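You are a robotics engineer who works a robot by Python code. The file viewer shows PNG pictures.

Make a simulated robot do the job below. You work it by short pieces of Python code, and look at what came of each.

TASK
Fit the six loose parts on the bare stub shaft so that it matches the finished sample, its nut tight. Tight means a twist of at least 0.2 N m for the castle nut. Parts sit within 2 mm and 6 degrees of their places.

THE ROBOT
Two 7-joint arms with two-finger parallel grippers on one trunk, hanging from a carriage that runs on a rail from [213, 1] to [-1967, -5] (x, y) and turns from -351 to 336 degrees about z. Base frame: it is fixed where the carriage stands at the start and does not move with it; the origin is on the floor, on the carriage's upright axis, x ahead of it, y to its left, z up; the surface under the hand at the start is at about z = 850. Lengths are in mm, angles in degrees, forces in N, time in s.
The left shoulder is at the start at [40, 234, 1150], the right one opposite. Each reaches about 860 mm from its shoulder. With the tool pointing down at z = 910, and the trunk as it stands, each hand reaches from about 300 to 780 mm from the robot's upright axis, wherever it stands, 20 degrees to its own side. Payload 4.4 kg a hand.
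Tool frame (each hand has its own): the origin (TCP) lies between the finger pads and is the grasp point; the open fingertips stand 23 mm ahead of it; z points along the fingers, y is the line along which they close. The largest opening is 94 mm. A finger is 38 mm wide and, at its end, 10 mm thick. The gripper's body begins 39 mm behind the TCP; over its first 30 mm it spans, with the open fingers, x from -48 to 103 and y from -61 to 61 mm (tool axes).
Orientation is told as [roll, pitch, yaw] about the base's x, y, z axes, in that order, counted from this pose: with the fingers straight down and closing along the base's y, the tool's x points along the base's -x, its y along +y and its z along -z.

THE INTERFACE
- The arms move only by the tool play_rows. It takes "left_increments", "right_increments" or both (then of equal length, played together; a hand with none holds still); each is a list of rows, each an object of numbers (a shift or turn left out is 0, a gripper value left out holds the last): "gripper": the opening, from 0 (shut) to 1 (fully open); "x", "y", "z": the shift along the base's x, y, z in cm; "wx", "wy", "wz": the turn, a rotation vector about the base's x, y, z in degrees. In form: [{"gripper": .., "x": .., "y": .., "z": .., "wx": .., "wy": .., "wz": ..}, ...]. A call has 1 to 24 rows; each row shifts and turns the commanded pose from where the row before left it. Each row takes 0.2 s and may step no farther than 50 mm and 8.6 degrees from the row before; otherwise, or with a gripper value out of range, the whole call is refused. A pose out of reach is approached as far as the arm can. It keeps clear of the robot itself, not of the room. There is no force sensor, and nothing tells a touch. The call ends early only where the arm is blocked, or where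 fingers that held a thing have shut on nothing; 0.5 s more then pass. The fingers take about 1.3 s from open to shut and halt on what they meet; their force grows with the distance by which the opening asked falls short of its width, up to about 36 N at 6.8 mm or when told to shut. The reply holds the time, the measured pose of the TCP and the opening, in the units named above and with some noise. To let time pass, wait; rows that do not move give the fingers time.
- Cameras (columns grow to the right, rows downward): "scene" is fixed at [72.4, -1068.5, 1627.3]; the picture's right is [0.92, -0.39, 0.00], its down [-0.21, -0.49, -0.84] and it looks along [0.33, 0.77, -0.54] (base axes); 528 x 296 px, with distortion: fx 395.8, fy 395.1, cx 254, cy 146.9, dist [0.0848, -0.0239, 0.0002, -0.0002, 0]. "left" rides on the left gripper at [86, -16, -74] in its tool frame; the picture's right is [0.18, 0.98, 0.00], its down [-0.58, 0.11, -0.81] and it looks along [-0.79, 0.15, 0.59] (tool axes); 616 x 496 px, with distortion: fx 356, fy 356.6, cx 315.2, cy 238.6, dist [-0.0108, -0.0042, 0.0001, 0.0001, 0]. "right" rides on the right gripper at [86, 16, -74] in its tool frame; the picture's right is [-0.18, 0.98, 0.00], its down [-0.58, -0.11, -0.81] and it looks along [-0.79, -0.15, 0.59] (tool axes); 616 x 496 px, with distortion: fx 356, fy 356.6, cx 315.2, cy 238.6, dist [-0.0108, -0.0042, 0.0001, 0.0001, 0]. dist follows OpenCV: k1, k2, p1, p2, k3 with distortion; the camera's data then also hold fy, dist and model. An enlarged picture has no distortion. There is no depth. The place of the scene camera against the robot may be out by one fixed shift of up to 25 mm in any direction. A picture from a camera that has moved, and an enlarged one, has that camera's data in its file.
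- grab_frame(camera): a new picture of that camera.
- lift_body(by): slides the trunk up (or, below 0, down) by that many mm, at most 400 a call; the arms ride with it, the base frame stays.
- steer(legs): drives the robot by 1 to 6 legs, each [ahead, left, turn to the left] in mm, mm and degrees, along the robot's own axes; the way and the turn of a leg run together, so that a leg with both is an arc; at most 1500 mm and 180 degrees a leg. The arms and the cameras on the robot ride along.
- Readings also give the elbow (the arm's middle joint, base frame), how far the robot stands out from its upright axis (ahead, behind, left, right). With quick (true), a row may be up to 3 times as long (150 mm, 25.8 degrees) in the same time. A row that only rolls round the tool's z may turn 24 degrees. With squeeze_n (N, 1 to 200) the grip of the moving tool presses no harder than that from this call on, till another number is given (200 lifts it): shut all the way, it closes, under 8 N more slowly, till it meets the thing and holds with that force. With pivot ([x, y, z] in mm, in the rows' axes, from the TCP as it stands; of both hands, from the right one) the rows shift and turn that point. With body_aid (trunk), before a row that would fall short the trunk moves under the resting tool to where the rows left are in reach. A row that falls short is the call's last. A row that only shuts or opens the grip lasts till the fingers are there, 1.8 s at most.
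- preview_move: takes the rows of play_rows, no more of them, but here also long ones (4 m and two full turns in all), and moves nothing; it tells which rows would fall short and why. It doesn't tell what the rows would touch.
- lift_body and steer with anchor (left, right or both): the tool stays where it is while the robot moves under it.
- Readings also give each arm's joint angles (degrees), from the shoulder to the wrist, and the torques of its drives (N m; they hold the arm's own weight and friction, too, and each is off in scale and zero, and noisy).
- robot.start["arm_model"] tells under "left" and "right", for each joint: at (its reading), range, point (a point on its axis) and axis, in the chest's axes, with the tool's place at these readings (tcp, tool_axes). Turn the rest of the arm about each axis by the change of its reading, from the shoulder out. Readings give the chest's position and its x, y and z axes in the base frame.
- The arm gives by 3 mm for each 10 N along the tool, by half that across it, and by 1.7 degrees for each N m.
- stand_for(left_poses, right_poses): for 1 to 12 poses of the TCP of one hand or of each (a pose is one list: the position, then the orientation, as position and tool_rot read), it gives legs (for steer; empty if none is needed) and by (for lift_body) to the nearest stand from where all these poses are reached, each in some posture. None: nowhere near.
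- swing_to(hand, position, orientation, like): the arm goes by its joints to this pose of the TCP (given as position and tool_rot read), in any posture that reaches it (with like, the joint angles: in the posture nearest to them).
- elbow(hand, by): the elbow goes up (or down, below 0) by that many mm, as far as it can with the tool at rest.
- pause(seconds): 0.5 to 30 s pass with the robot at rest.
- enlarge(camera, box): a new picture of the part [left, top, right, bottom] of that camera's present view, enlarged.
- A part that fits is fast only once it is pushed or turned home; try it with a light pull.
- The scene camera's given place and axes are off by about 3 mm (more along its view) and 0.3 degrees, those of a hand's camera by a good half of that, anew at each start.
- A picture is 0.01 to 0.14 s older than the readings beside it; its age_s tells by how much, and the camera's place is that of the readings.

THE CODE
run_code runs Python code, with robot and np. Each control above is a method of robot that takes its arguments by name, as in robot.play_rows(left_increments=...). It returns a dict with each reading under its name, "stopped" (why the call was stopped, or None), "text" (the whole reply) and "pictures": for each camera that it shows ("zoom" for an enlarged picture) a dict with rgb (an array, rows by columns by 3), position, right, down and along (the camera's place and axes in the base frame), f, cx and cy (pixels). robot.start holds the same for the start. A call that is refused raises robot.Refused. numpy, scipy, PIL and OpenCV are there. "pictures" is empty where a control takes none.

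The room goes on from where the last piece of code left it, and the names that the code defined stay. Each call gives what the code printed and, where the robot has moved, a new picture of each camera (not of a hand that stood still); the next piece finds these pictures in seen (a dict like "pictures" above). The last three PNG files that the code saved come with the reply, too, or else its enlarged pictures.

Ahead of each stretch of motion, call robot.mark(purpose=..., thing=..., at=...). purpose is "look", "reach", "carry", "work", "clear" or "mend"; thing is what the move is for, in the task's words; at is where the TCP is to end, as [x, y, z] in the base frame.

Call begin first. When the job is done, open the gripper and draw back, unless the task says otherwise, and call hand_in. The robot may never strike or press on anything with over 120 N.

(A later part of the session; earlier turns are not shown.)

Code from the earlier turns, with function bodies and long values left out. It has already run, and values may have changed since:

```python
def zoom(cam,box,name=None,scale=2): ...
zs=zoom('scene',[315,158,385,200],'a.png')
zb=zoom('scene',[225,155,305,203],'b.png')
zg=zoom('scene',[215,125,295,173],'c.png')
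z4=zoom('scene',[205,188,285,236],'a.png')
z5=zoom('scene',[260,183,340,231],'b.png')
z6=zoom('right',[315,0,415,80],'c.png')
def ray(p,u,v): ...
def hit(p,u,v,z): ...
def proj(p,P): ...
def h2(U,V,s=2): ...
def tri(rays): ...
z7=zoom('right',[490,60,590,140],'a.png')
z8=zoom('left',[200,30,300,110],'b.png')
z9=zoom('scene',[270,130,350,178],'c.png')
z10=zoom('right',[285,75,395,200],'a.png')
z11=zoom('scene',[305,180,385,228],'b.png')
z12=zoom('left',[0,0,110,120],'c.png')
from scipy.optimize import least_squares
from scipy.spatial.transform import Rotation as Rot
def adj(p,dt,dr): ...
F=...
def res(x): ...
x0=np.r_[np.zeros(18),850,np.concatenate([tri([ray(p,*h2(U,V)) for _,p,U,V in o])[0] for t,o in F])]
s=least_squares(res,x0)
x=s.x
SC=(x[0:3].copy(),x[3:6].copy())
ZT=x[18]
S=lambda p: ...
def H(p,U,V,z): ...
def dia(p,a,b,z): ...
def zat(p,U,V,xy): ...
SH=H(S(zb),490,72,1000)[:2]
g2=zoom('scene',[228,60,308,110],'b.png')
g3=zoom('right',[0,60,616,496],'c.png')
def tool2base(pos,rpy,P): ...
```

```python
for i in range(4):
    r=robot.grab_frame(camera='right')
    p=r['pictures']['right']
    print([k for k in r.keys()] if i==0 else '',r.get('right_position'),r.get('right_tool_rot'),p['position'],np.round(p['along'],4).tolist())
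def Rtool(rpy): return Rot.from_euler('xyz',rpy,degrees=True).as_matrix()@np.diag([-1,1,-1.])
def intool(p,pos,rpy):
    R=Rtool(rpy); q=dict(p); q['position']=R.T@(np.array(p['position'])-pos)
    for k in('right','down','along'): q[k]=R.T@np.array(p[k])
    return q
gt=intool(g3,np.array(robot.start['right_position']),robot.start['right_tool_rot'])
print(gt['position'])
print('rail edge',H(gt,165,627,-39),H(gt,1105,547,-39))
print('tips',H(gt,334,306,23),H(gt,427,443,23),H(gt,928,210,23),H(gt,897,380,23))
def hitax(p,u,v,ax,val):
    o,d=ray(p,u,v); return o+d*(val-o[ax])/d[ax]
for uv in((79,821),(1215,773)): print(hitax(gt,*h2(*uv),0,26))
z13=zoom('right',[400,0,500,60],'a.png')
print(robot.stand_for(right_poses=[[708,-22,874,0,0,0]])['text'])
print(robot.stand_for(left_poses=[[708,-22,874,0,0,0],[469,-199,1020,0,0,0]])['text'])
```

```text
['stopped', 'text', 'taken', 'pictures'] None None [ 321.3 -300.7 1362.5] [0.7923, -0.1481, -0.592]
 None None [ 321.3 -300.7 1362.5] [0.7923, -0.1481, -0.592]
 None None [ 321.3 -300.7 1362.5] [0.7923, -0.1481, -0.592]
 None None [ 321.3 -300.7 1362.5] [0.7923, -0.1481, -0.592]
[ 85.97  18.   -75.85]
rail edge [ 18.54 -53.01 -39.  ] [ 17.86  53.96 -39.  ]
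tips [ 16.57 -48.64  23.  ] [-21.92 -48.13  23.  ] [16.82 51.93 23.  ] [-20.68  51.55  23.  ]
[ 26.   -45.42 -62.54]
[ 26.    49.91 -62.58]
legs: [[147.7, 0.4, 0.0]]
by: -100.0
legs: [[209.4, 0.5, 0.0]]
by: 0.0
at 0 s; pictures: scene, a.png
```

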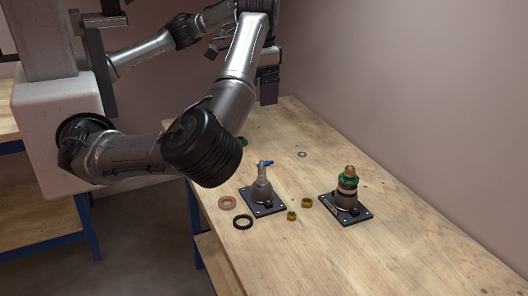

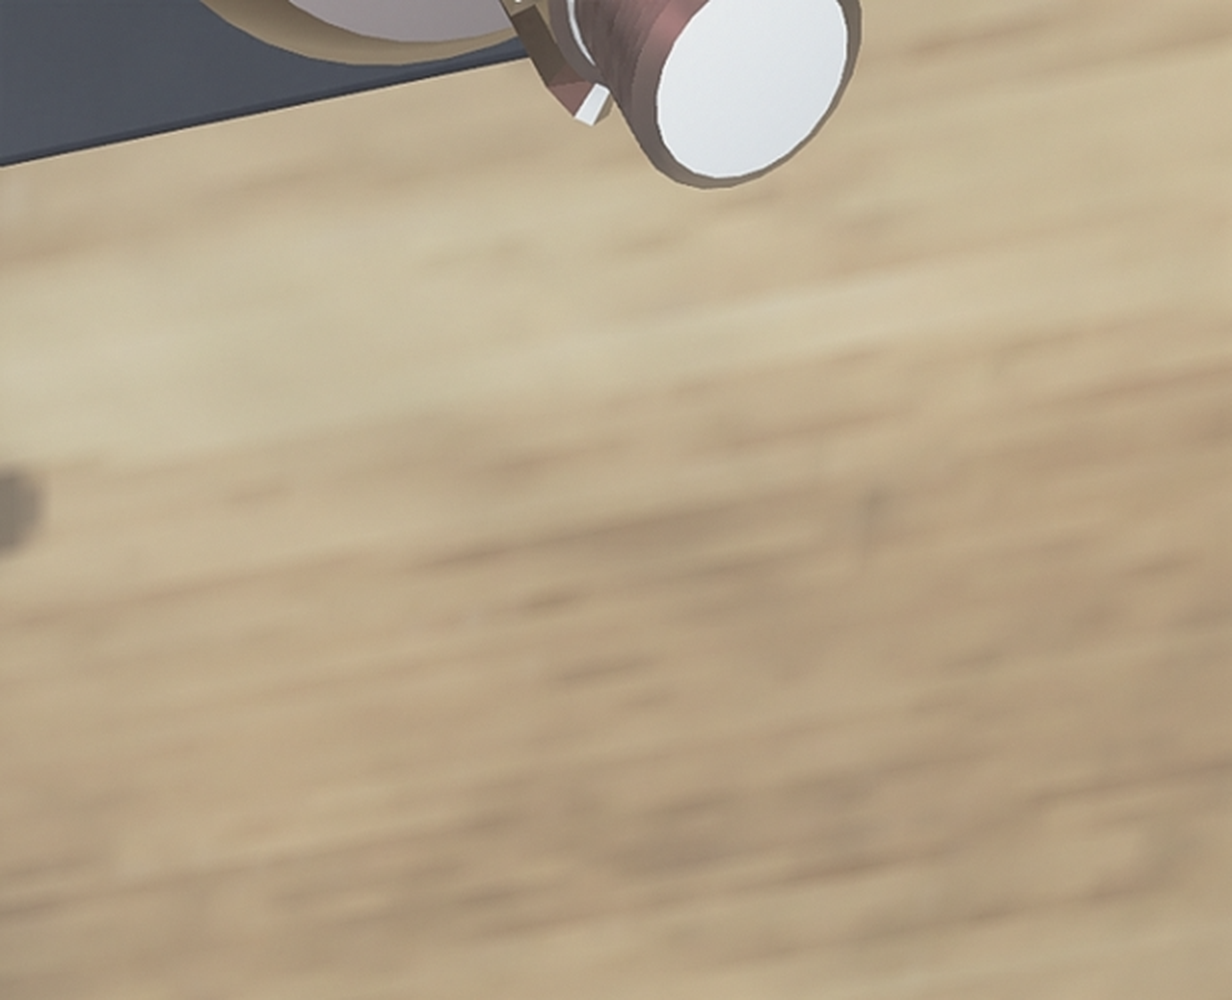

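```python
def Rg(psi,th):
    a,t=np.radians([psi,th])
    z=np.array([np.sin(t)*np.cos(a),np.sin(t)*np.sin(a),-np.cos(t)]); x=np.array([np.cos(t)*np.cos(a),np.cos(t)*np.sin(a),np.sin(t)])
    return np.c_[x,np.cross(z,x),z]
CORN=np.array([-19,0,23.])
def tcp_for(P,psi,th,off=CORN): return np.array(P,float)-Rg(psi,th)@off
# commanded state: x,y,z,psi,theta,grip(mm)
cmd={'right':np.array([407.4,-318.7,1286.8,180,0,94.]),'left':np.array([541.7,44.7,1220.1,180,0,94.])}
last=robot.start
def states2rows(s0,states,grip=True):
    rows=[];a=s0
    for b in states:
        d=(b[:3]-a[:3])/10; w=np.degrees(Rot.from_matrix(Rg(*b[3:5])@Rg(*a[3:5]).T).as_rotvec())
        r=dict(x=float(d[0]),y=float(d[1]),z=float(d[2]),wx=float(w[0]),wy=float(w[1]),wz=float(w[2]))
        if abs(b[5]-a[5])>1e-6: r['gripper']=float(np.clip(b[5]/94,0,1))
        rows.append(r);a=b
    return rows
def ease(n,k=0.25):
    t=(np.arange(n)+.5)/n; v=np.minimum(1,np.minimum(t,1-t)/k+0.15); s=np.cumsum(v); return s/s[-1]
def line(s0,s1,n,k=0.25):
    s1=np.array(s1,float); out=[s0+(s1-s0)*t for t in ease(n,k)]
    for o in out: o[5]=s1[5]
    return out
def show(r,hands=('right',)):
    for h in hands:
        print(h,'t',r['t'],'stop',r['stopped'],'pos',r[h+'_position'],'rot',r[h+'_tool_rot'],'open',r[h+'_opening'])
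        e=np.degrees(Rot.from_matrix(Rtool(r[h+'_tool_rot'])@Rg(*cmd[h][3:5]).T).as_rotvec())
        print('  err',np.array(r[h+'_position'])-cmd[h][:3],e,'q',r[h+'_joint angles'],'tau',r[h+'_joint torques'],'elb',r[h+'_elbow'],'chest',r['chest position'])
LOG=[]
def play(right=None,left=None,quiet=False,**kw):
    global last
    a={}
    if right is not None: a['right_increments']=states2rows(cmd['right'],right)
    if left is not None: a['left_increments']=states2rows(cmd['left'],left)
    r=robot.play_rows(**a,**kw); last=r
    if right is not None: cmd['right']=np.array(right[-1],float)
    if left is not None: cmd['left']=np.array(left[-1],float)
    LOG.append(({k:v.copy() for k,v in cmd.items()},r))
    if not quiet: show(r,[h for h,s in(('right',right),('left',left)) if s is not None])
    if r['stopped']: print(r['text'])
    return r
def prev(right=None,left=None):
    a={}
    if right is not None: a['right_increments']=states2rows(cmd['right'],right)
    if left is not None: a['left_increments']=states2rows(cmd['left'],left)
    r=robot.preview_move(**a); print(r['text']); return r
print(tri([ray(z13,*h2(752,70)),ray(S(zb),*h2(490,72))]))
PSI,TH=15,48
RING=np.array([380,-267.7])
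s1=np.r_[tcp_for([382,-270,1040],PSI,TH),PSI,TH,72]
path=line(cmd['right'],s1,24,0.15)
rows=states2rows(cmd['right'],path); print(max(np.linalg.norm([r['wx'],r['wy'],r['wz']]) for r in rows))
prev(right=path)
prev(right=path[2::3]+[np.r_[tcp_for(P,PSI,TH),PSI,TH,72] for P in ([380,-268,852],[380,-268,1020],[469,-199,1020],[469,-199,915],[469,-199,1020],[366,-175,1020],[366,-175,852])])
```

```text
(array([ 470.74, -194.67,  996.55]), [np.float64(0.5194263345542212), np.float64(0.519426334554494)])
8.029435584907526
right hand would fall short: row 21, 22, 23 (row 21: joint 4 at its end (1 is at the shoulder); short by 9.0 mm and 6.0 degrees; the last pose is in reach with the trunk moved by -150.0 mm; with body_aid the robot looks for a place from which the rows are in reach)
right hand would fall short: row 7, 8, 9, 10, 11, 14, 15 (row 7: joint 4 at its end (1 is at the shoulder); short by 9.0 mm and 6.0 degrees; the last pose is in reach with the trunk moved by 50.0 mm; with body_aid the robot looks for a place from which the rows are in reach)
at 0 s; pictures: scene
```

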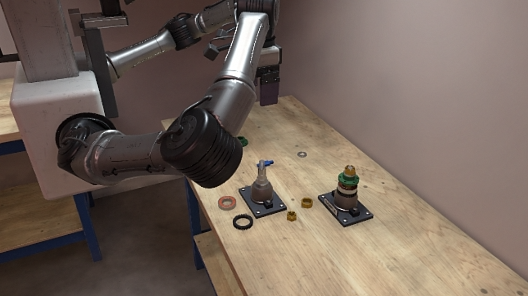

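```python
PSI,TH=55,48
s1=np.r_[tcp_for([385,-270,1030],PSI,TH),PSI,TH,72]
path=line(cmd['right'],s1,19,0.15)
rows=states2rows(cmd['right'],path); print(max(np.linalg.norm([r['wx'],r['wy'],r['wz']]) for r in rows))
pl=line(cmd['left'],[534,139,1205,72,0,94],19,0.15)
prev(right=path,left=pl)
prev(right=path[::3]+[np.r_[tcp_for(P,PSI,TH),PSI,TH,72] for P in ([380,-268,852],[380,-268,1020],[469,-199,1020],[469,-199,915],[469,-199,1020],[366,-175,1020],[366,-175,852],[586,-270,1000],[586,-270,855])]);
```

```text
7.874104717491102
every row is in reach
right hand would fall short: row 13, 14 (row 13: joint 4 at its end (1 is at the shoulder); short by 20.0 mm and 0.0 degrees; another posture of the arm reaches the last pose; with body_aid the robot looks for a place from which the rows are in reach)
at 0 s; pictures: scene
```

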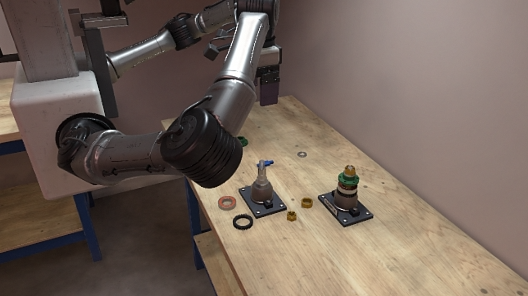

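```python
robot.mark(purpose='reach',thing='toothed ring (first loose part)',at=list(map(float,tcp_for([380,-266,852],PSI,TH))))
r=play(right=path,left=pl)
for h in('right','left'):
    p=r['pictures'][h] if h in r['pictures'] else robot.grab_frame(camera=h)['pictures'][h]
    q=intool(p,np.array(r[h+'_position']),r[h+'_tool_rot']); print(h,q['position'],np.round(q['along'],4).tolist())
```

```text
right t 4.3 stop None pos [382.7, -272.8, 1059.9] rot [-0.1, 48.3, -124.7] open 71.9
  err [0.21 0.79 0.39] [ 0.28 -0.12  0.37] q [114.7, 87.6, -111.7, 139.1, -83.0, 43.0, -5.5] tau [4.73, -7.59, 10.95, -0.89, 0.26, -0.62, -0.02] elb [85.7, -606.1, 1157.1] chest [-0.3, -0.7, 1152.0]
left t 4.3 stop None pos [534.5, 139.5, 1204.2] rot [0.3, 0.1, -108.1] open 94.0
  err [ 0.5  0.5 -0.8] [ 0.   -0.32 -0.1 ] q [113.1, 30.7, -89.3, 88.5, 109.7, -102.7, -48.0] tau [21.67, -2.88, 7.93, -2.25, -0.19, 0.01, 0.16] elb [350.7, 397.7, 1286.1] chest [-0.3, -0.7, 1152.0]
right [ 87.4   15.67 -74.81] [-0.7923, -0.1481, 0.592]
left [ 86.34 -16.22 -74.14] [-0.7928, 0.1478, 0.5912]
at 4 s; pictures: scene, right, left
```

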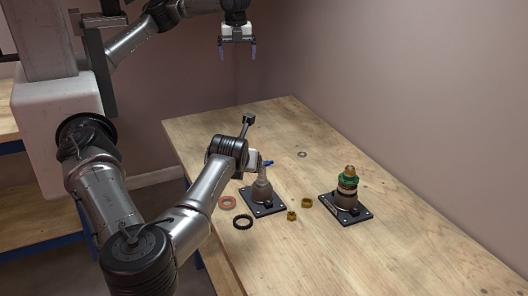

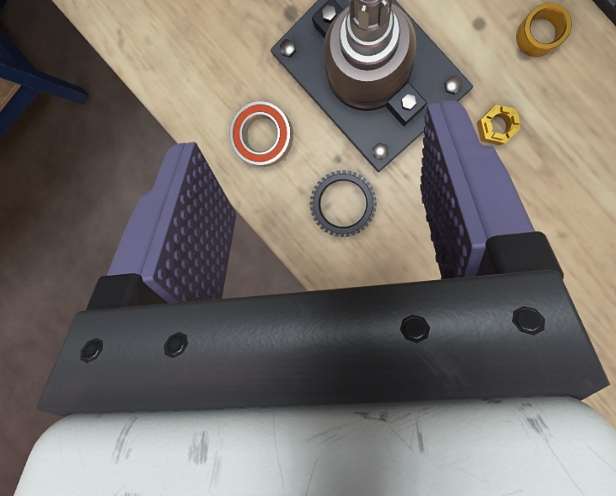

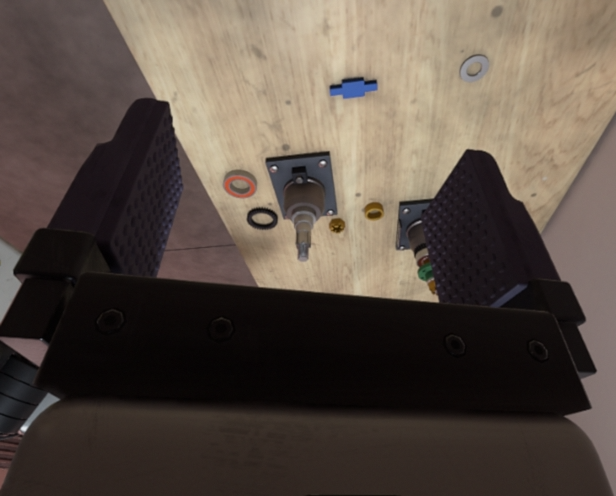

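```python
r1=last
a1=zoom('right',[220,90,410,243],'a.png')
a2=zoom('right',[300,0,480,145],'b.png')
a3=zoom('left',[215,140,390,280],'c.png')
```

```text
at 4 s; pictures: a.png, b.png, c.png
```

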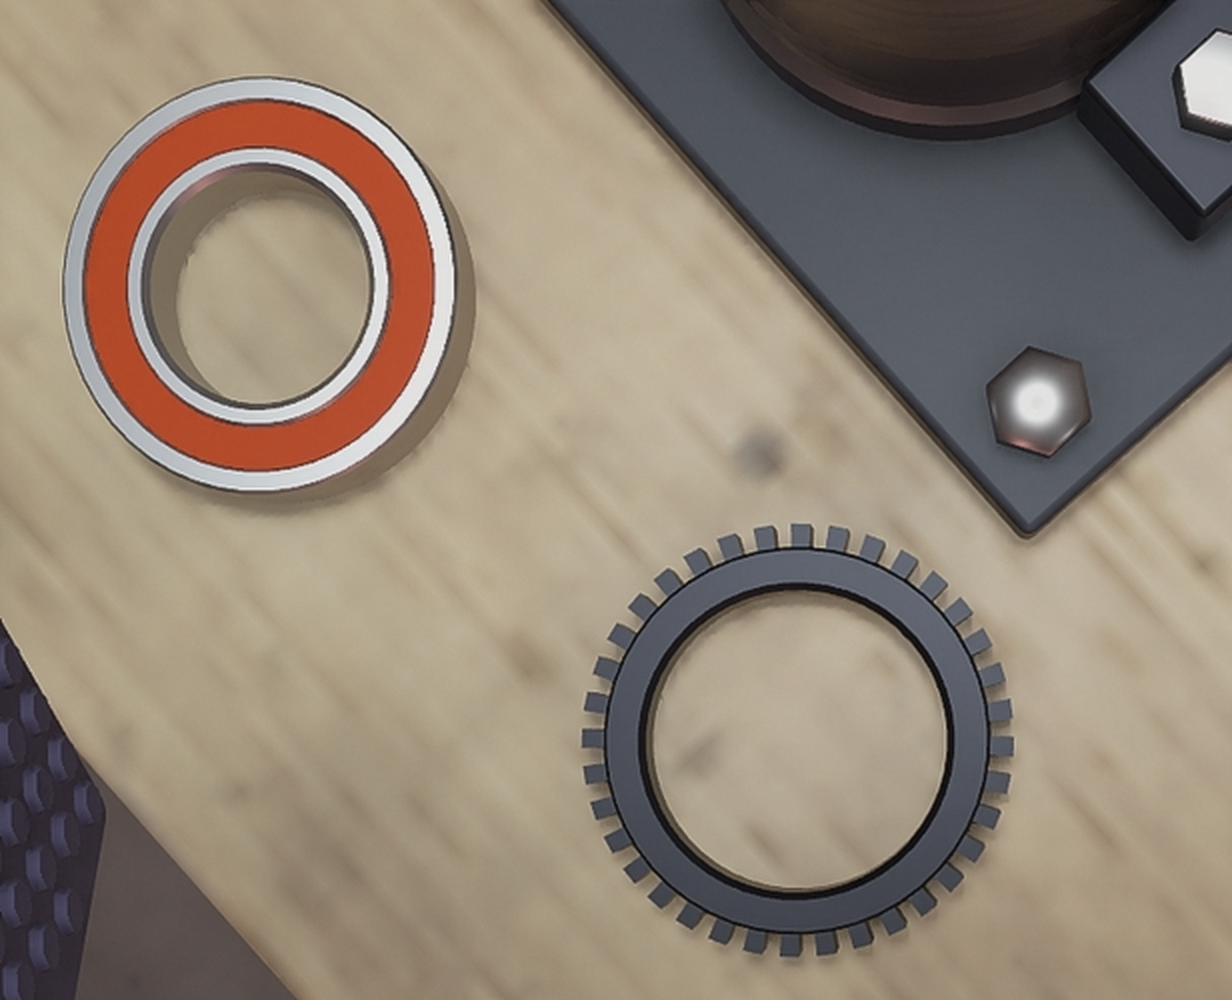

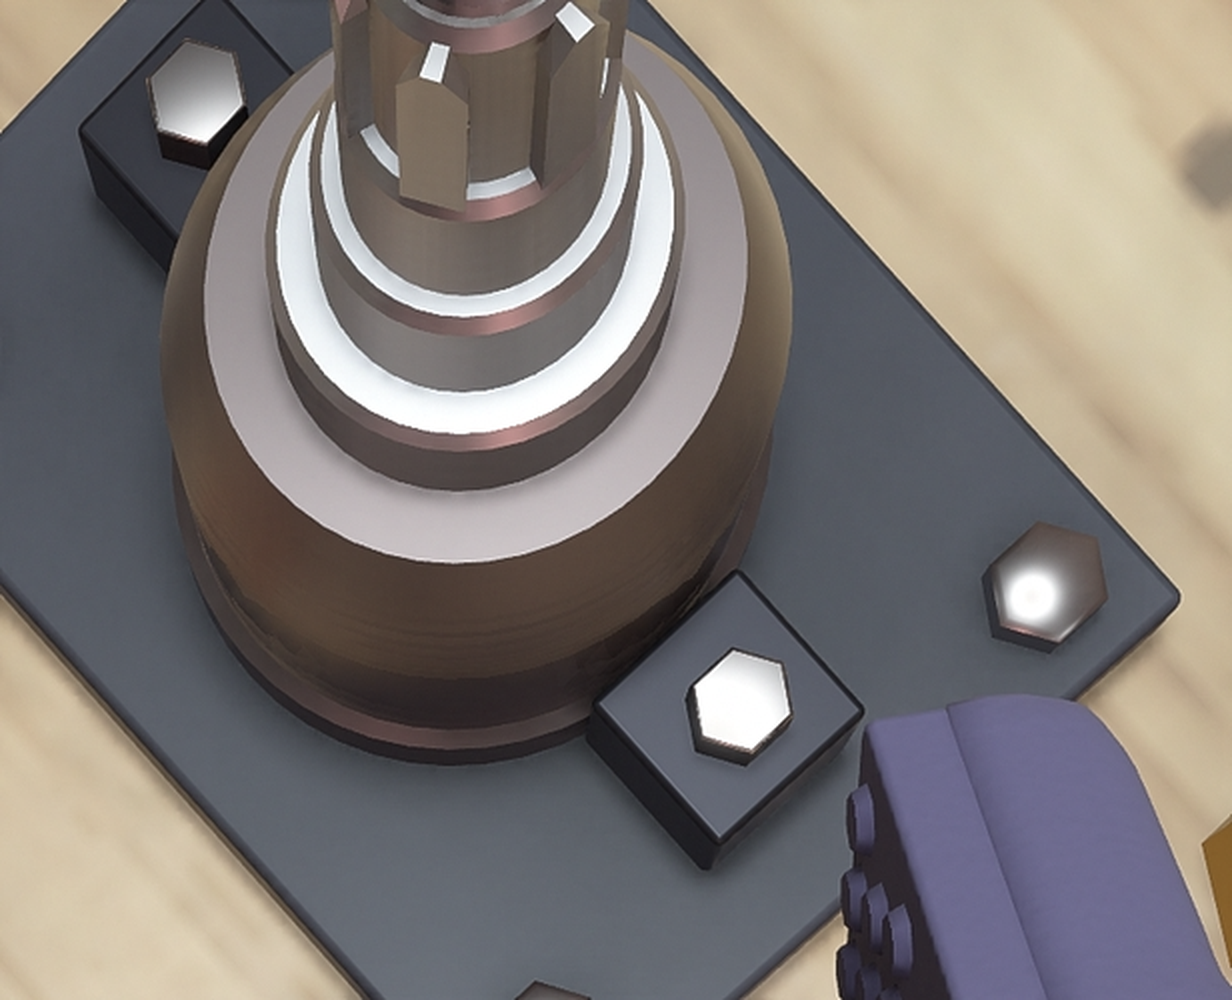

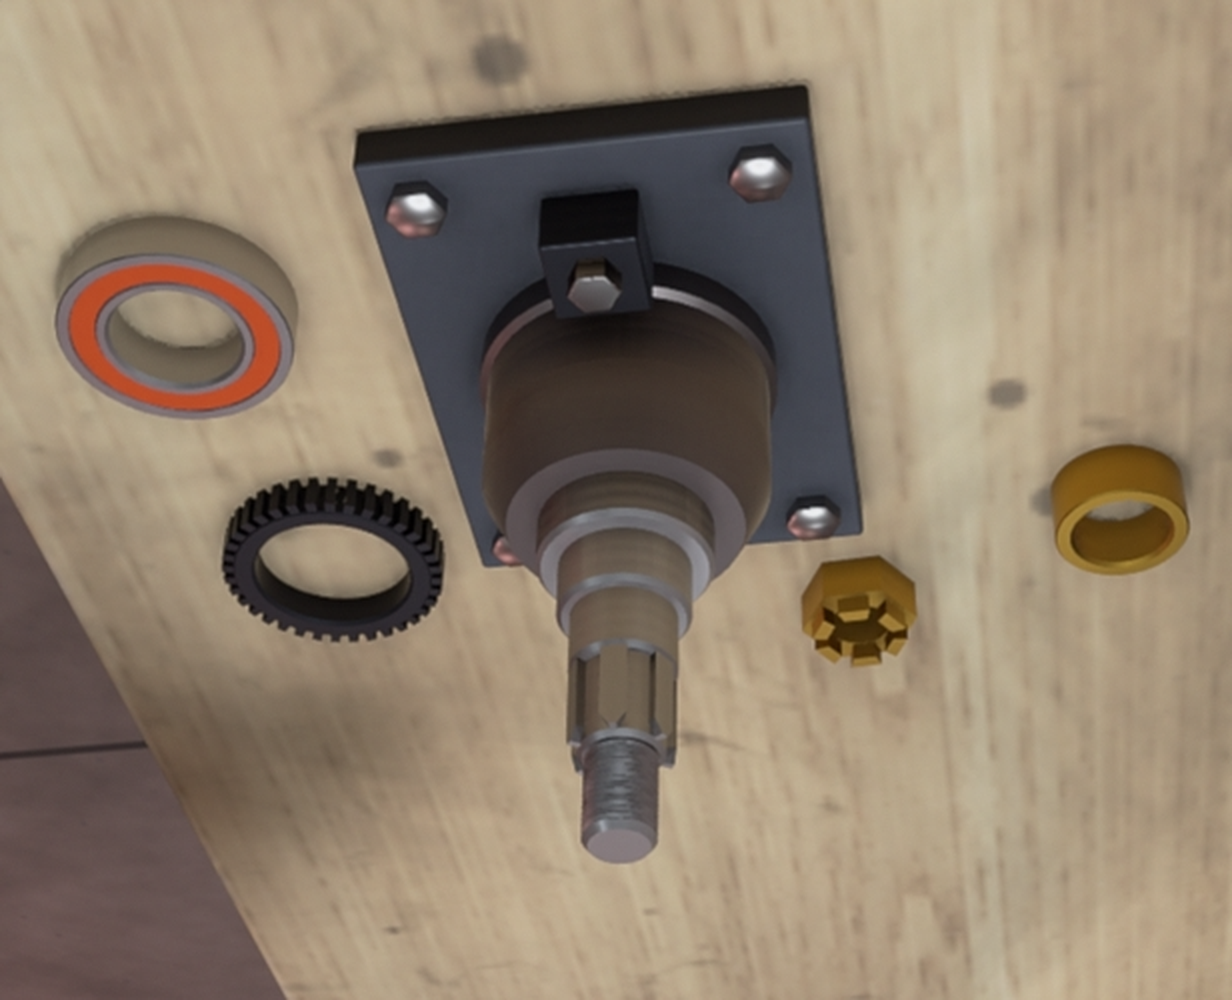

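```python
AM=robot.start['arm_model']
def fk(h,q,chest):
    m=AM[h]; R=np.eye(3); t=np.zeros(3)
    for i in range(7):
        a=np.array(m['axis'][i]);a=a/np.linalg.norm(a); p=np.array(m['point'][i])
        Ri=Rot.from_rotvec(a*np.radians(q[i]-m['at'][i])).as_matrix()
        t=t+R@(p-Ri@p); R=R@Ri
    return R@np.array(m['tcp'])+t+np.array(chest), R@np.array(m['tool_axes']).T
def rv(R): return np.degrees(Rot.from_matrix(R).as_rotvec())
def RV(v): return Rot.from_rotvec(np.radians(v)).as_matrix()
for h in('right','left'):
    P,R=fk(h,r1[h+'_joint angles'],r1['chest position']); print(h,'fk-cmd',P-cmd[h][:3],rv(R@Rg(*cmd[h][3:5]).T))
MOUNT={}
for h,sg in(('right',1),('left',-1)):
    q=intool(robot.start['pictures'][h],np.zeros(3),robot.start[h+'_tool_rot'])
    al=np.array([-0.7925,-0.148*sg,0.5916]); al/=np.linalg.norm(al); ri=np.array([-0.148*sg,0.7925,0]); ri/=np.linalg.norm(ri)
    MOUNT[h]=(np.array([86,16.*sg,-74]),np.c_[ri,np.cross(al,ri),al]); print(MOUNT[h][1].T,q['right'],q['down'])
ST={}
def station(name,h,r=None,c=None):
    r=r or last; c=cmd[h] if c is None else c
    Rc=Rg(*c[3:5]); Pf,Rf=fk(h,r[h+'_joint angles'],r['chest position'])
    P=(c[:3]+np.array(r[h+'_position'])+Pf)/3
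    e=(rv(Rtool(r[h+'_tool_rot'])@Rc.T)+rv(Rf@Rc.T))/3
    ST[name]=(h,P,RV(e)@Rc,c.copy())
station('r0','right',robot.start,np.array([407.4,-318.7,1286.8,180,0,94.])); station('l0','left',robot.start,np.array([541.7,44.7,1220.1,180,0,94.]))
station('r1','right'); station('l1','left')
FE={}
names='washer K1 K2 K3 spacer samtop K4 K5 sbA sbC sbB sbD sclamp h1 h2 h3'.split()
for n,(t,obs) in zip(names,F): FE[n]=[({'r':'r0','l':'l0','s':'s'}[c],p,U,V) for c,p,U,V in obs]
def add(n,*obs): FE.setdefault(n,[]).extend(obs)
add('bearing',('r1',a1,259,285),('l1',a3,175,336),('s',z4,306,168))
add('ring',('r1',a1,797,740),('l1',a3,333,571),('s',z4,502,405))
add('bA',('r1',a1,1039,400),('s',z4,689,291))
add('bB',('r1',a2,1047,582),('l1',a3,813,521),('s',z4,979,204))
add('bC',('l1',a3,416,214),('s',zb,257,417))
add('c1',('r1',a2,741,700),('s',z4,816,162))
add('c2',('r1',a2,197,90),('l1',a3,594,293))
add('K3',('l1',a3,1007,393)); add('K6',('r1',a1,760,454),('l1',a3,387,458))
add('top',('l1',a3,620,845),('s',zb,490,72),('r0',z13,752,70))
add('spacer',('l1',a3,1122,532))
add('cb1',('r1',a2,716,838),('s',z4,792,214)); add('cb2',('r1',a2,860,711),('s',z4,871,194))
CAL={'s':np.r_[SC[0],SC[1]],'right':np.zeros(6),'left':np.zeros(6)}; DS={}; PT={}
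def campose(h,P,R,m):
    pos=P+R@(MOUNT[h][0]+m[:3]); A=R@RV(m[3:])@MOUNT[h][1]; return pos,A
def withpose(p,pos,A):
    q=dict(p);q['position']=pos;q['right'],q['down'],q['along']=A.T; return q
sp=robot.start['pictures']['scene']; SA=np.c_[sp['right'],sp['down'],sp['along']]
def stpose(st,cal=None,ds=None):
    cal=cal or CAL; ds=DS if ds is None else ds
    if st=='s': return sp['position']+cal['s'][:3],RV(cal['s'][3:])@SA
    h,P,R,_=ST[st]; d=ds.get(st,np.zeros(6))
    return campose(h,P+d[:3],RV(d[3:])@R,cal[h])
def C(st,p): return withpose(p,*stpose(st))
def bundle(verbose=True):
    global ZT
    sts=[s for s in ST if any(o[0]==s for v in FE.values() for o in v)]; fn=[n for n in FE if len(FE[n])>1 or n[0]=='K']
    def unpack(x):
        cal={'s':x[0:6],'right':x[6:12],'left':x[12:18]}; ds={s:x[19+6*i:25+6*i] for i,s in enumerate(sts)}
        return cal,x[18],ds,x[19+6*len(sts):].reshape(-1,3)
    def res(x):
        cal,zt,ds,Ps=unpack(x)
        r=[x[0:3]/15,x[3:6]/0.3,x[6:9]/1.5,x[9:12]/0.18,x[12:15]/1.5,x[15:18]/0.18,[(zt-850)/5]]
        for s in sts: r+= [ds[s][:3]/0.5,ds[s][3:]/0.12]
        po={s:stpose(s,cal,ds) for s in sts+['s']}
        for n,P in zip(fn,Ps):
            if n[0]=='K': r.append([(P[2]-zt)/0.1])
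            for s,p,U,V in FE[n]:
                c=(P-po[s][0])@po[s][1]
                r.append(np.array([c[0]/c[2]*p['f']+p['cx'],c[1]/c[2]*p['f']+p['cy']])-h2(U,V))
        return np.concatenate(r)
    P0=[PT[n] if n in PT else (hit(C(*FE[n][0][:2]),*h2(*FE[n][0][2:]),ZT) if n[0]=='K' else tri([ray(C(s,p),*h2(U,V)) for s,p,U,V in FE[n]])[0]) for n in fn]
    x0=np.r_[CAL['s'],CAL['right'],CAL['left'],ZT,np.concatenate([DS.get(s,np.zeros(6)) for s in sts]),np.concatenate(P0)]
    s=least_squares(res,x0,loss='soft_l1',f_scale=2,x_scale='jac'); cal,ZT,ds,Ps=unpack(s.x); CAL.update(cal);DS.update(ds);PT.update(dict(zip(fn,Ps)))
    sd=np.sqrt(np.diag(np.linalg.inv(s.jac.T@s.jac)))
    print('cost',s.cost,'n',len(s.fun)-len(x0),'ZT',ZT,sd[18]); print(CAL); print('sd',sd[:18])
    if verbose: print(DS); print(PT)
bundle()
```

```text
right fk-cmd [-0.47 -0.69  1.33] [ 0.26 -0.21  0.09]
left fk-cmd [-0.81  0.38  0.06] [ 0.07 -0.17 -0.13]
[[-0.18  0.98  0.  ]
 [-0.58 -0.11 -0.81]
 [-0.79 -0.15  0.59]] [-0.18  0.98  0.  ] [-0.58 -0.11 -0.8 ]
[[ 0.18  0.98  0.  ]
 [-0.58  0.11 -0.81]
 [-0.79  0.15  0.59]] [ 0.18  0.98 -0.  ] [-0.58  0.11 -0.81]
cost 6.810101765901343 n 53 ZT 852.0419356167674 1.4844906511202174
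{'s': array([ 7.95, 10.73,  7.84,  0.68,  0.16, -0.11]), 'right': array([-0.63, -0.8 ,  0.47,  0.09,  0.01,  0.09]), 'left': array([-0.16, -0.89, -0.08, -0.01, -0.09,  0.05])}
sd [2.66 3.06 2.89 0.11 0.12 0.13 0.87 0.86 1.19 0.12 0.12 0.13 1.09 1.03
 1.22 0.11 0.13 0.13]
{'r0': array([ 0.06, -0.11,  0.01, -0.03,  0.  , -0.05]), 'l0': array([ 0.02,  0.04,  0.06, -0.02, -0.04,  0.04]), 'r1': array([ 0.04,  0.02, -0.05, -0.  , -0.  ,  0.01]), 'l1': array([-0.13,  0.04, -0.05, -0.01, -0.03, -0.05])}
{'washer': array([707.99, -25.29, 856.16]), 'K1': array([719.8 ,  37.02, 852.04]), 'K2': array([690.66,  -2.78, 852.04]), 'K3': array([ 559.26, -234.  ,  852.04]), 'spacer': array([ 585.95, -272.84,  867.3 ]), 'samtop': array([ 680.21, -329.49,  999.48]), 'K4': array([ 800.59, -268.99,  852.04]), 'K5': array([ 863.82, -275.09,  852.04]), 'sbA': array([ 642.82, -387.7 ,  868.82]), 'sbC': array([ 642.17, -271.84,  869.02]), 'sbB': array([ 718.69, -387.23,  868.41]), 'sbD': array([ 718.85, -271.62,  867.83]), 'sclamp': array([ 680.32, -375.7 ,  886.38]), 'h1': array([ 680.2 , -353.26,  964.73]), 'h2': array([ 659.7 , -341.32,  964.79]), 'h3': array([ 659.89, -317.89,  964.39]), 'bearing': array([ 366.91, -174.96,  864.09]), 'ring': array([ 380.31, -268.9 ,  860.76]), 'bA': array([ 432.34, -257.43,  867.68]), 'bB': array([ 508.34, -257.25,  867.87]), 'bC': array([ 432.13, -141.94,  867.9 ]), 'c1': array([ 470.53, -245.26,  884.44]), 'c2': array([ 470.25, -153.43,  885.97]), 'K6': array([ 401.92, -236.09,  852.05]), 'top': array([ 470.19, -199.79,  998.67]), 'cb1': array([ 459.93, -254.39,  879.17]), 'cb2': array([ 480.77, -254.65,  878.46])}
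at 4 s; pictures: none, as the robot has not moved
```

```python
s2=np.r_[tcp_for([380.3,-268.9,868],PSI,TH),PSI,TH,72]
r2=play(right=line(cmd['right'],s2,7,0.35)); station('r2','right')
b1=zoom('right',[200,90,480,315],'a.png')
b2=zoom('left',[215,175,320,260],'b.png')
b3=zoom('scene',[205,188,285,236],'c.png')
print(proj(C('r2',b1),[PT['ring'],PT['bA'],PT['K6']])*2+.5)
```

```text
right t 6.2 stop None pos [377.8, -268.9, 895.6] rot [0.0, 48.3, -124.6] open 71.9
  err [ 0.01  3.59 -1.91] [ 0.25 -0.17  0.4 ] q [91.1, 81.9, -122.1, 134.0, -115.1, 19.9, 3.2] tau [5.77, 0.61, 10.17, 1.37, 0.12, -0.55, 0.07] elb [118.6, -600.3, 1133.8] chest [-0.3, -0.7, 1152.0]
[[581.13 501.51]
 [940.79  -9.46]
 [532.52 104.37]]
at 6 s; pictures: scene, right, a.png, b.png, c.png
```

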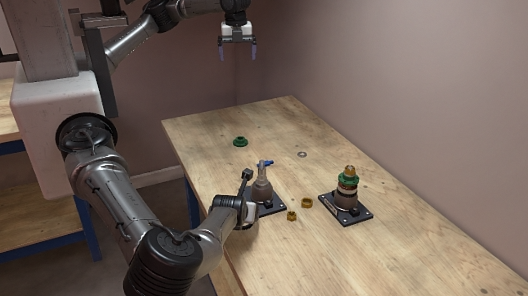

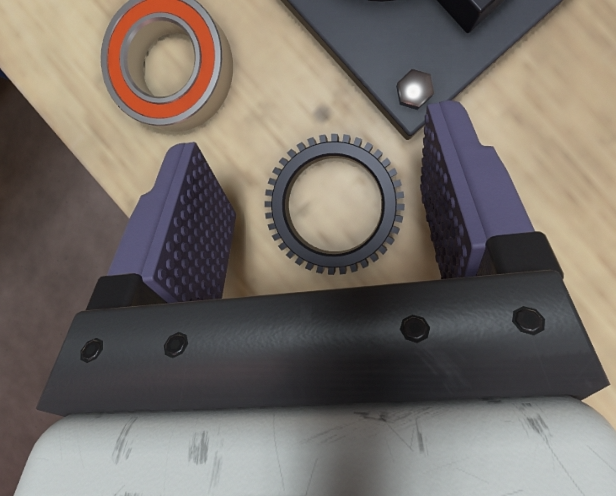

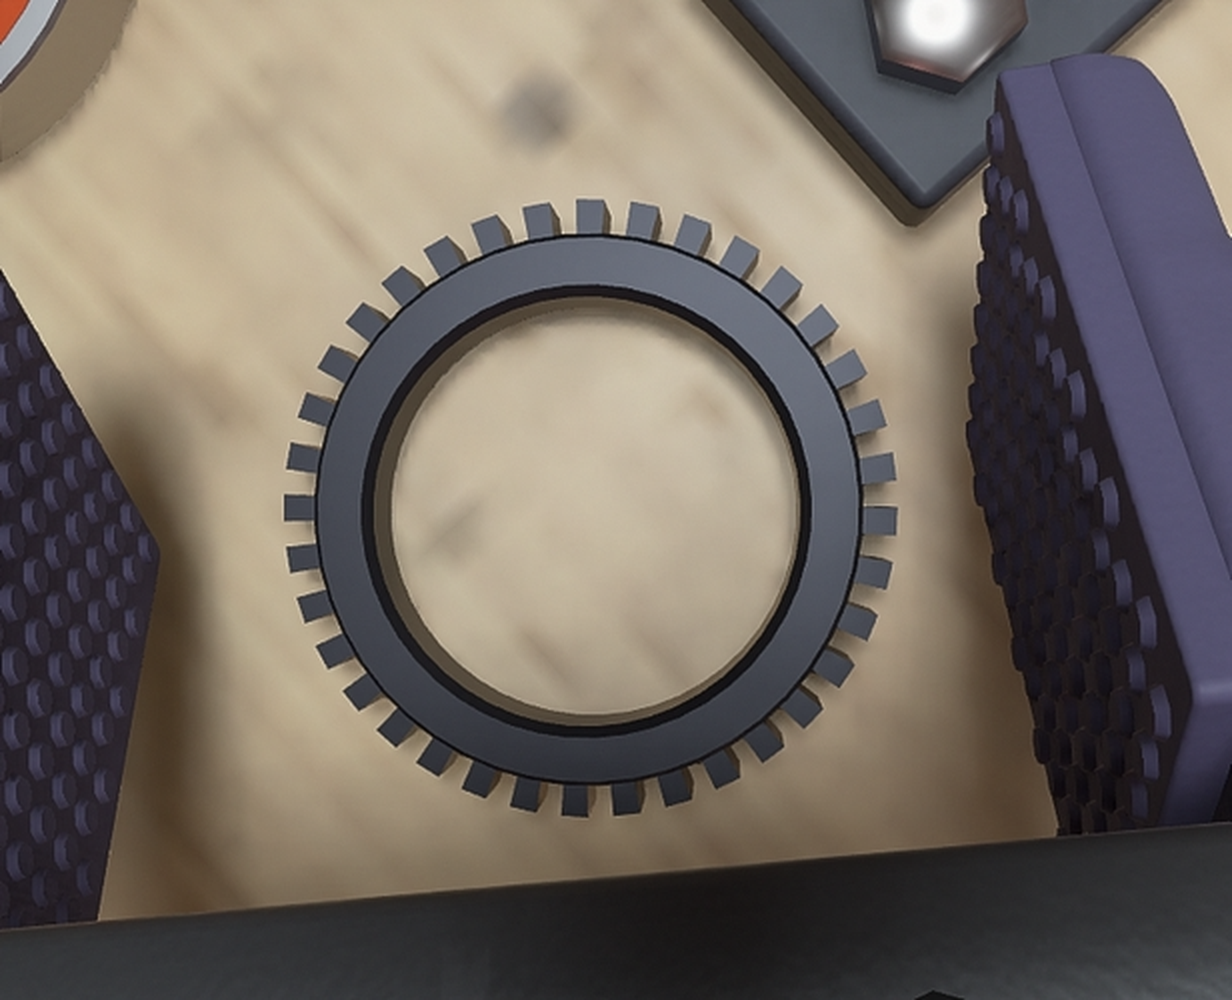

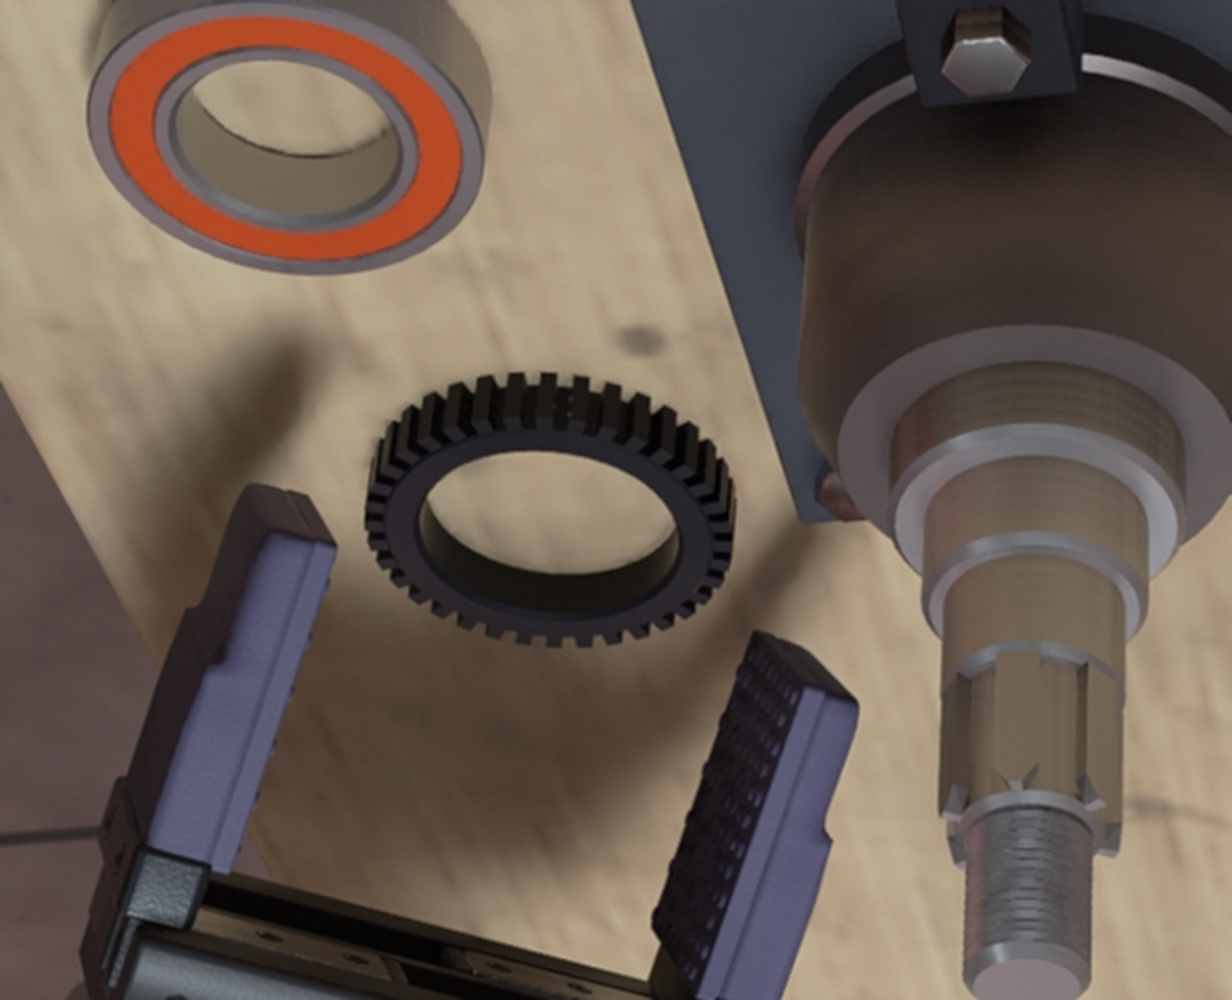

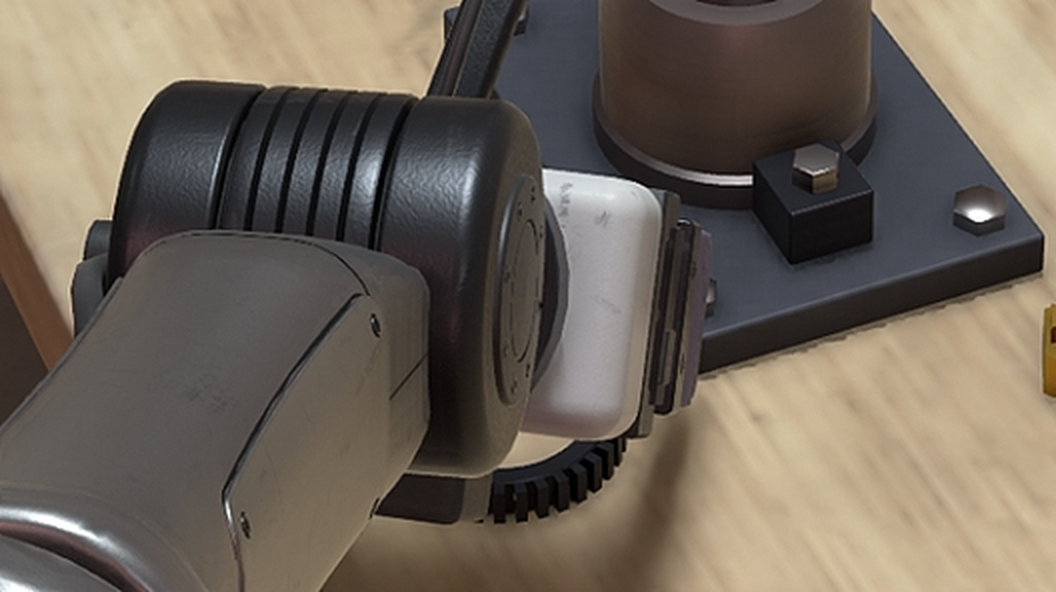

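```python
b4=zoom('right',[90,0,290,160],'a.png')
add('ring',('r2',b1,589,509)); add('K6',('r2',b1,537,114))
add('f_low_L',('r2',b1,160,550),('l1',b2,303,492)); add('f_up_R',('r2',b1,1000,72),('l1',b2,803,686)); add('f_low_R',('r2',b1,978,450),('l1',b2,752,632))
add('pc',('r2',b1,920,203),('r1',a1,1026,530),('s',z4,664,350))
bundle(False)
for n in('ring','f_low_L','f_low_R','f_up_R','pc'): print(n,PT[n])
def truepose(st):
    h,P,R,c=ST[st]; d=DS.get(st,np.zeros(6)); return P+d[:3],RV(d[3:])@R
P,R=truepose('r2'); print(P-cmd['right'][:3], rv(R@Rg(*cmd['right'][3:5]).T))
for n in('f_low_L','f_low_R','f_up_R'): print(n,R.T@(PT[n]-P))
print(proj(C('r2',b4),[PT['bearing']])*2+.5)
```

```text
cost 11.683354868893836 n 63 ZT 851.4863293721025 1.2899580189846813
{'s': array([ 6.86,  9.38,  8.6 ,  0.67,  0.14, -0.13]), 'right': array([-0.48, -1.16,  0.57,  0.04, -0.02,  0.09]), 'left': array([-0.33, -1.2 ,  0.04, -0.  , -0.1 , -0.01])}
sd [2.54 2.72 2.76 0.11 0.11 0.12 0.78 0.73 1.15 0.12 0.11 0.12 1.09 1.04
 1.22 0.11 0.13 0.12]
ring [ 380.24 -269.36  860.34]
f_low_L [ 347.97 -245.62  868.21]
f_low_R [ 409.23 -288.49  868.97]
f_up_R [ 423.04 -267.8   896.68]
pc [ 420.73 -268.91  862.08]
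[-0.54  2.13 -0.87] [ 0.16 -0.13  0.2 ]
f_low_L [-18.79 -38.17  21.63]
f_low_R [-18.39  36.59  20.95]
f_up_R [18.84 36.14 21.03]
[[446.64 370.88]]
at 6 s; pictures: a.png
```

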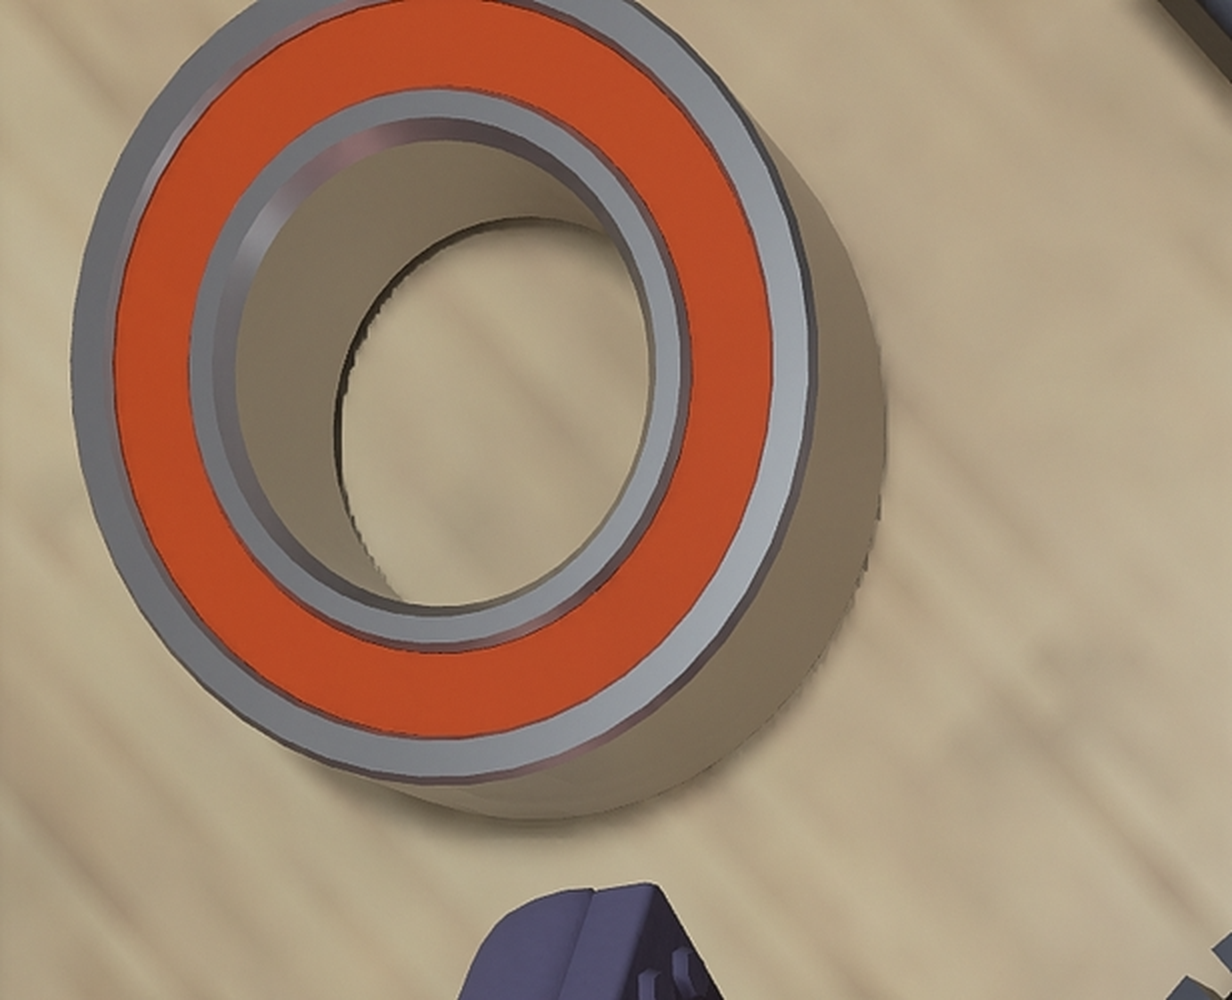

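```python
def rel(h,dx=0,dy=0,dz=0,dpsi=0,dth=0,g=None,base=None):
    s=(cmd[h] if base is None else np.array(base,float)).copy(); s[:5]+=[dx,dy,dz,dpsi,dth]
    if g is not None: s[5]=g
    return s
add('bearing',('r2',b4,444,371))
sA=rel('right',1.6,-2.3,-15.5)
path=line(cmd['right'],sA,3,0.3)+[rel('right',g=0,base=sA)]
r3=play(right=path); station('r3','right')
c1=zoom('right',[200,90,480,315],'a.png')
c2=zoom('left',[215,175,320,260],'b.png')
```

```text
right t 8.2 stop None pos [379.3, -273.5, 880.5] rot [0.1, 47.9, -124.7] open 56.7
  err [-0.09  1.29 -1.51] [-0.12  0.    0.23] q [88.9, 80.9, -122.2, 132.1, -116.7, 18.1, 3.5] tau [5.51, 0.36, 10.34, 1.11, 0.04, -0.57, 0.04] elb [124.0, -599.9, 1131.8] chest [-0.4, -0.7, 1152.0]
at 8 s; pictures: scene, right, a.png, b.png
```

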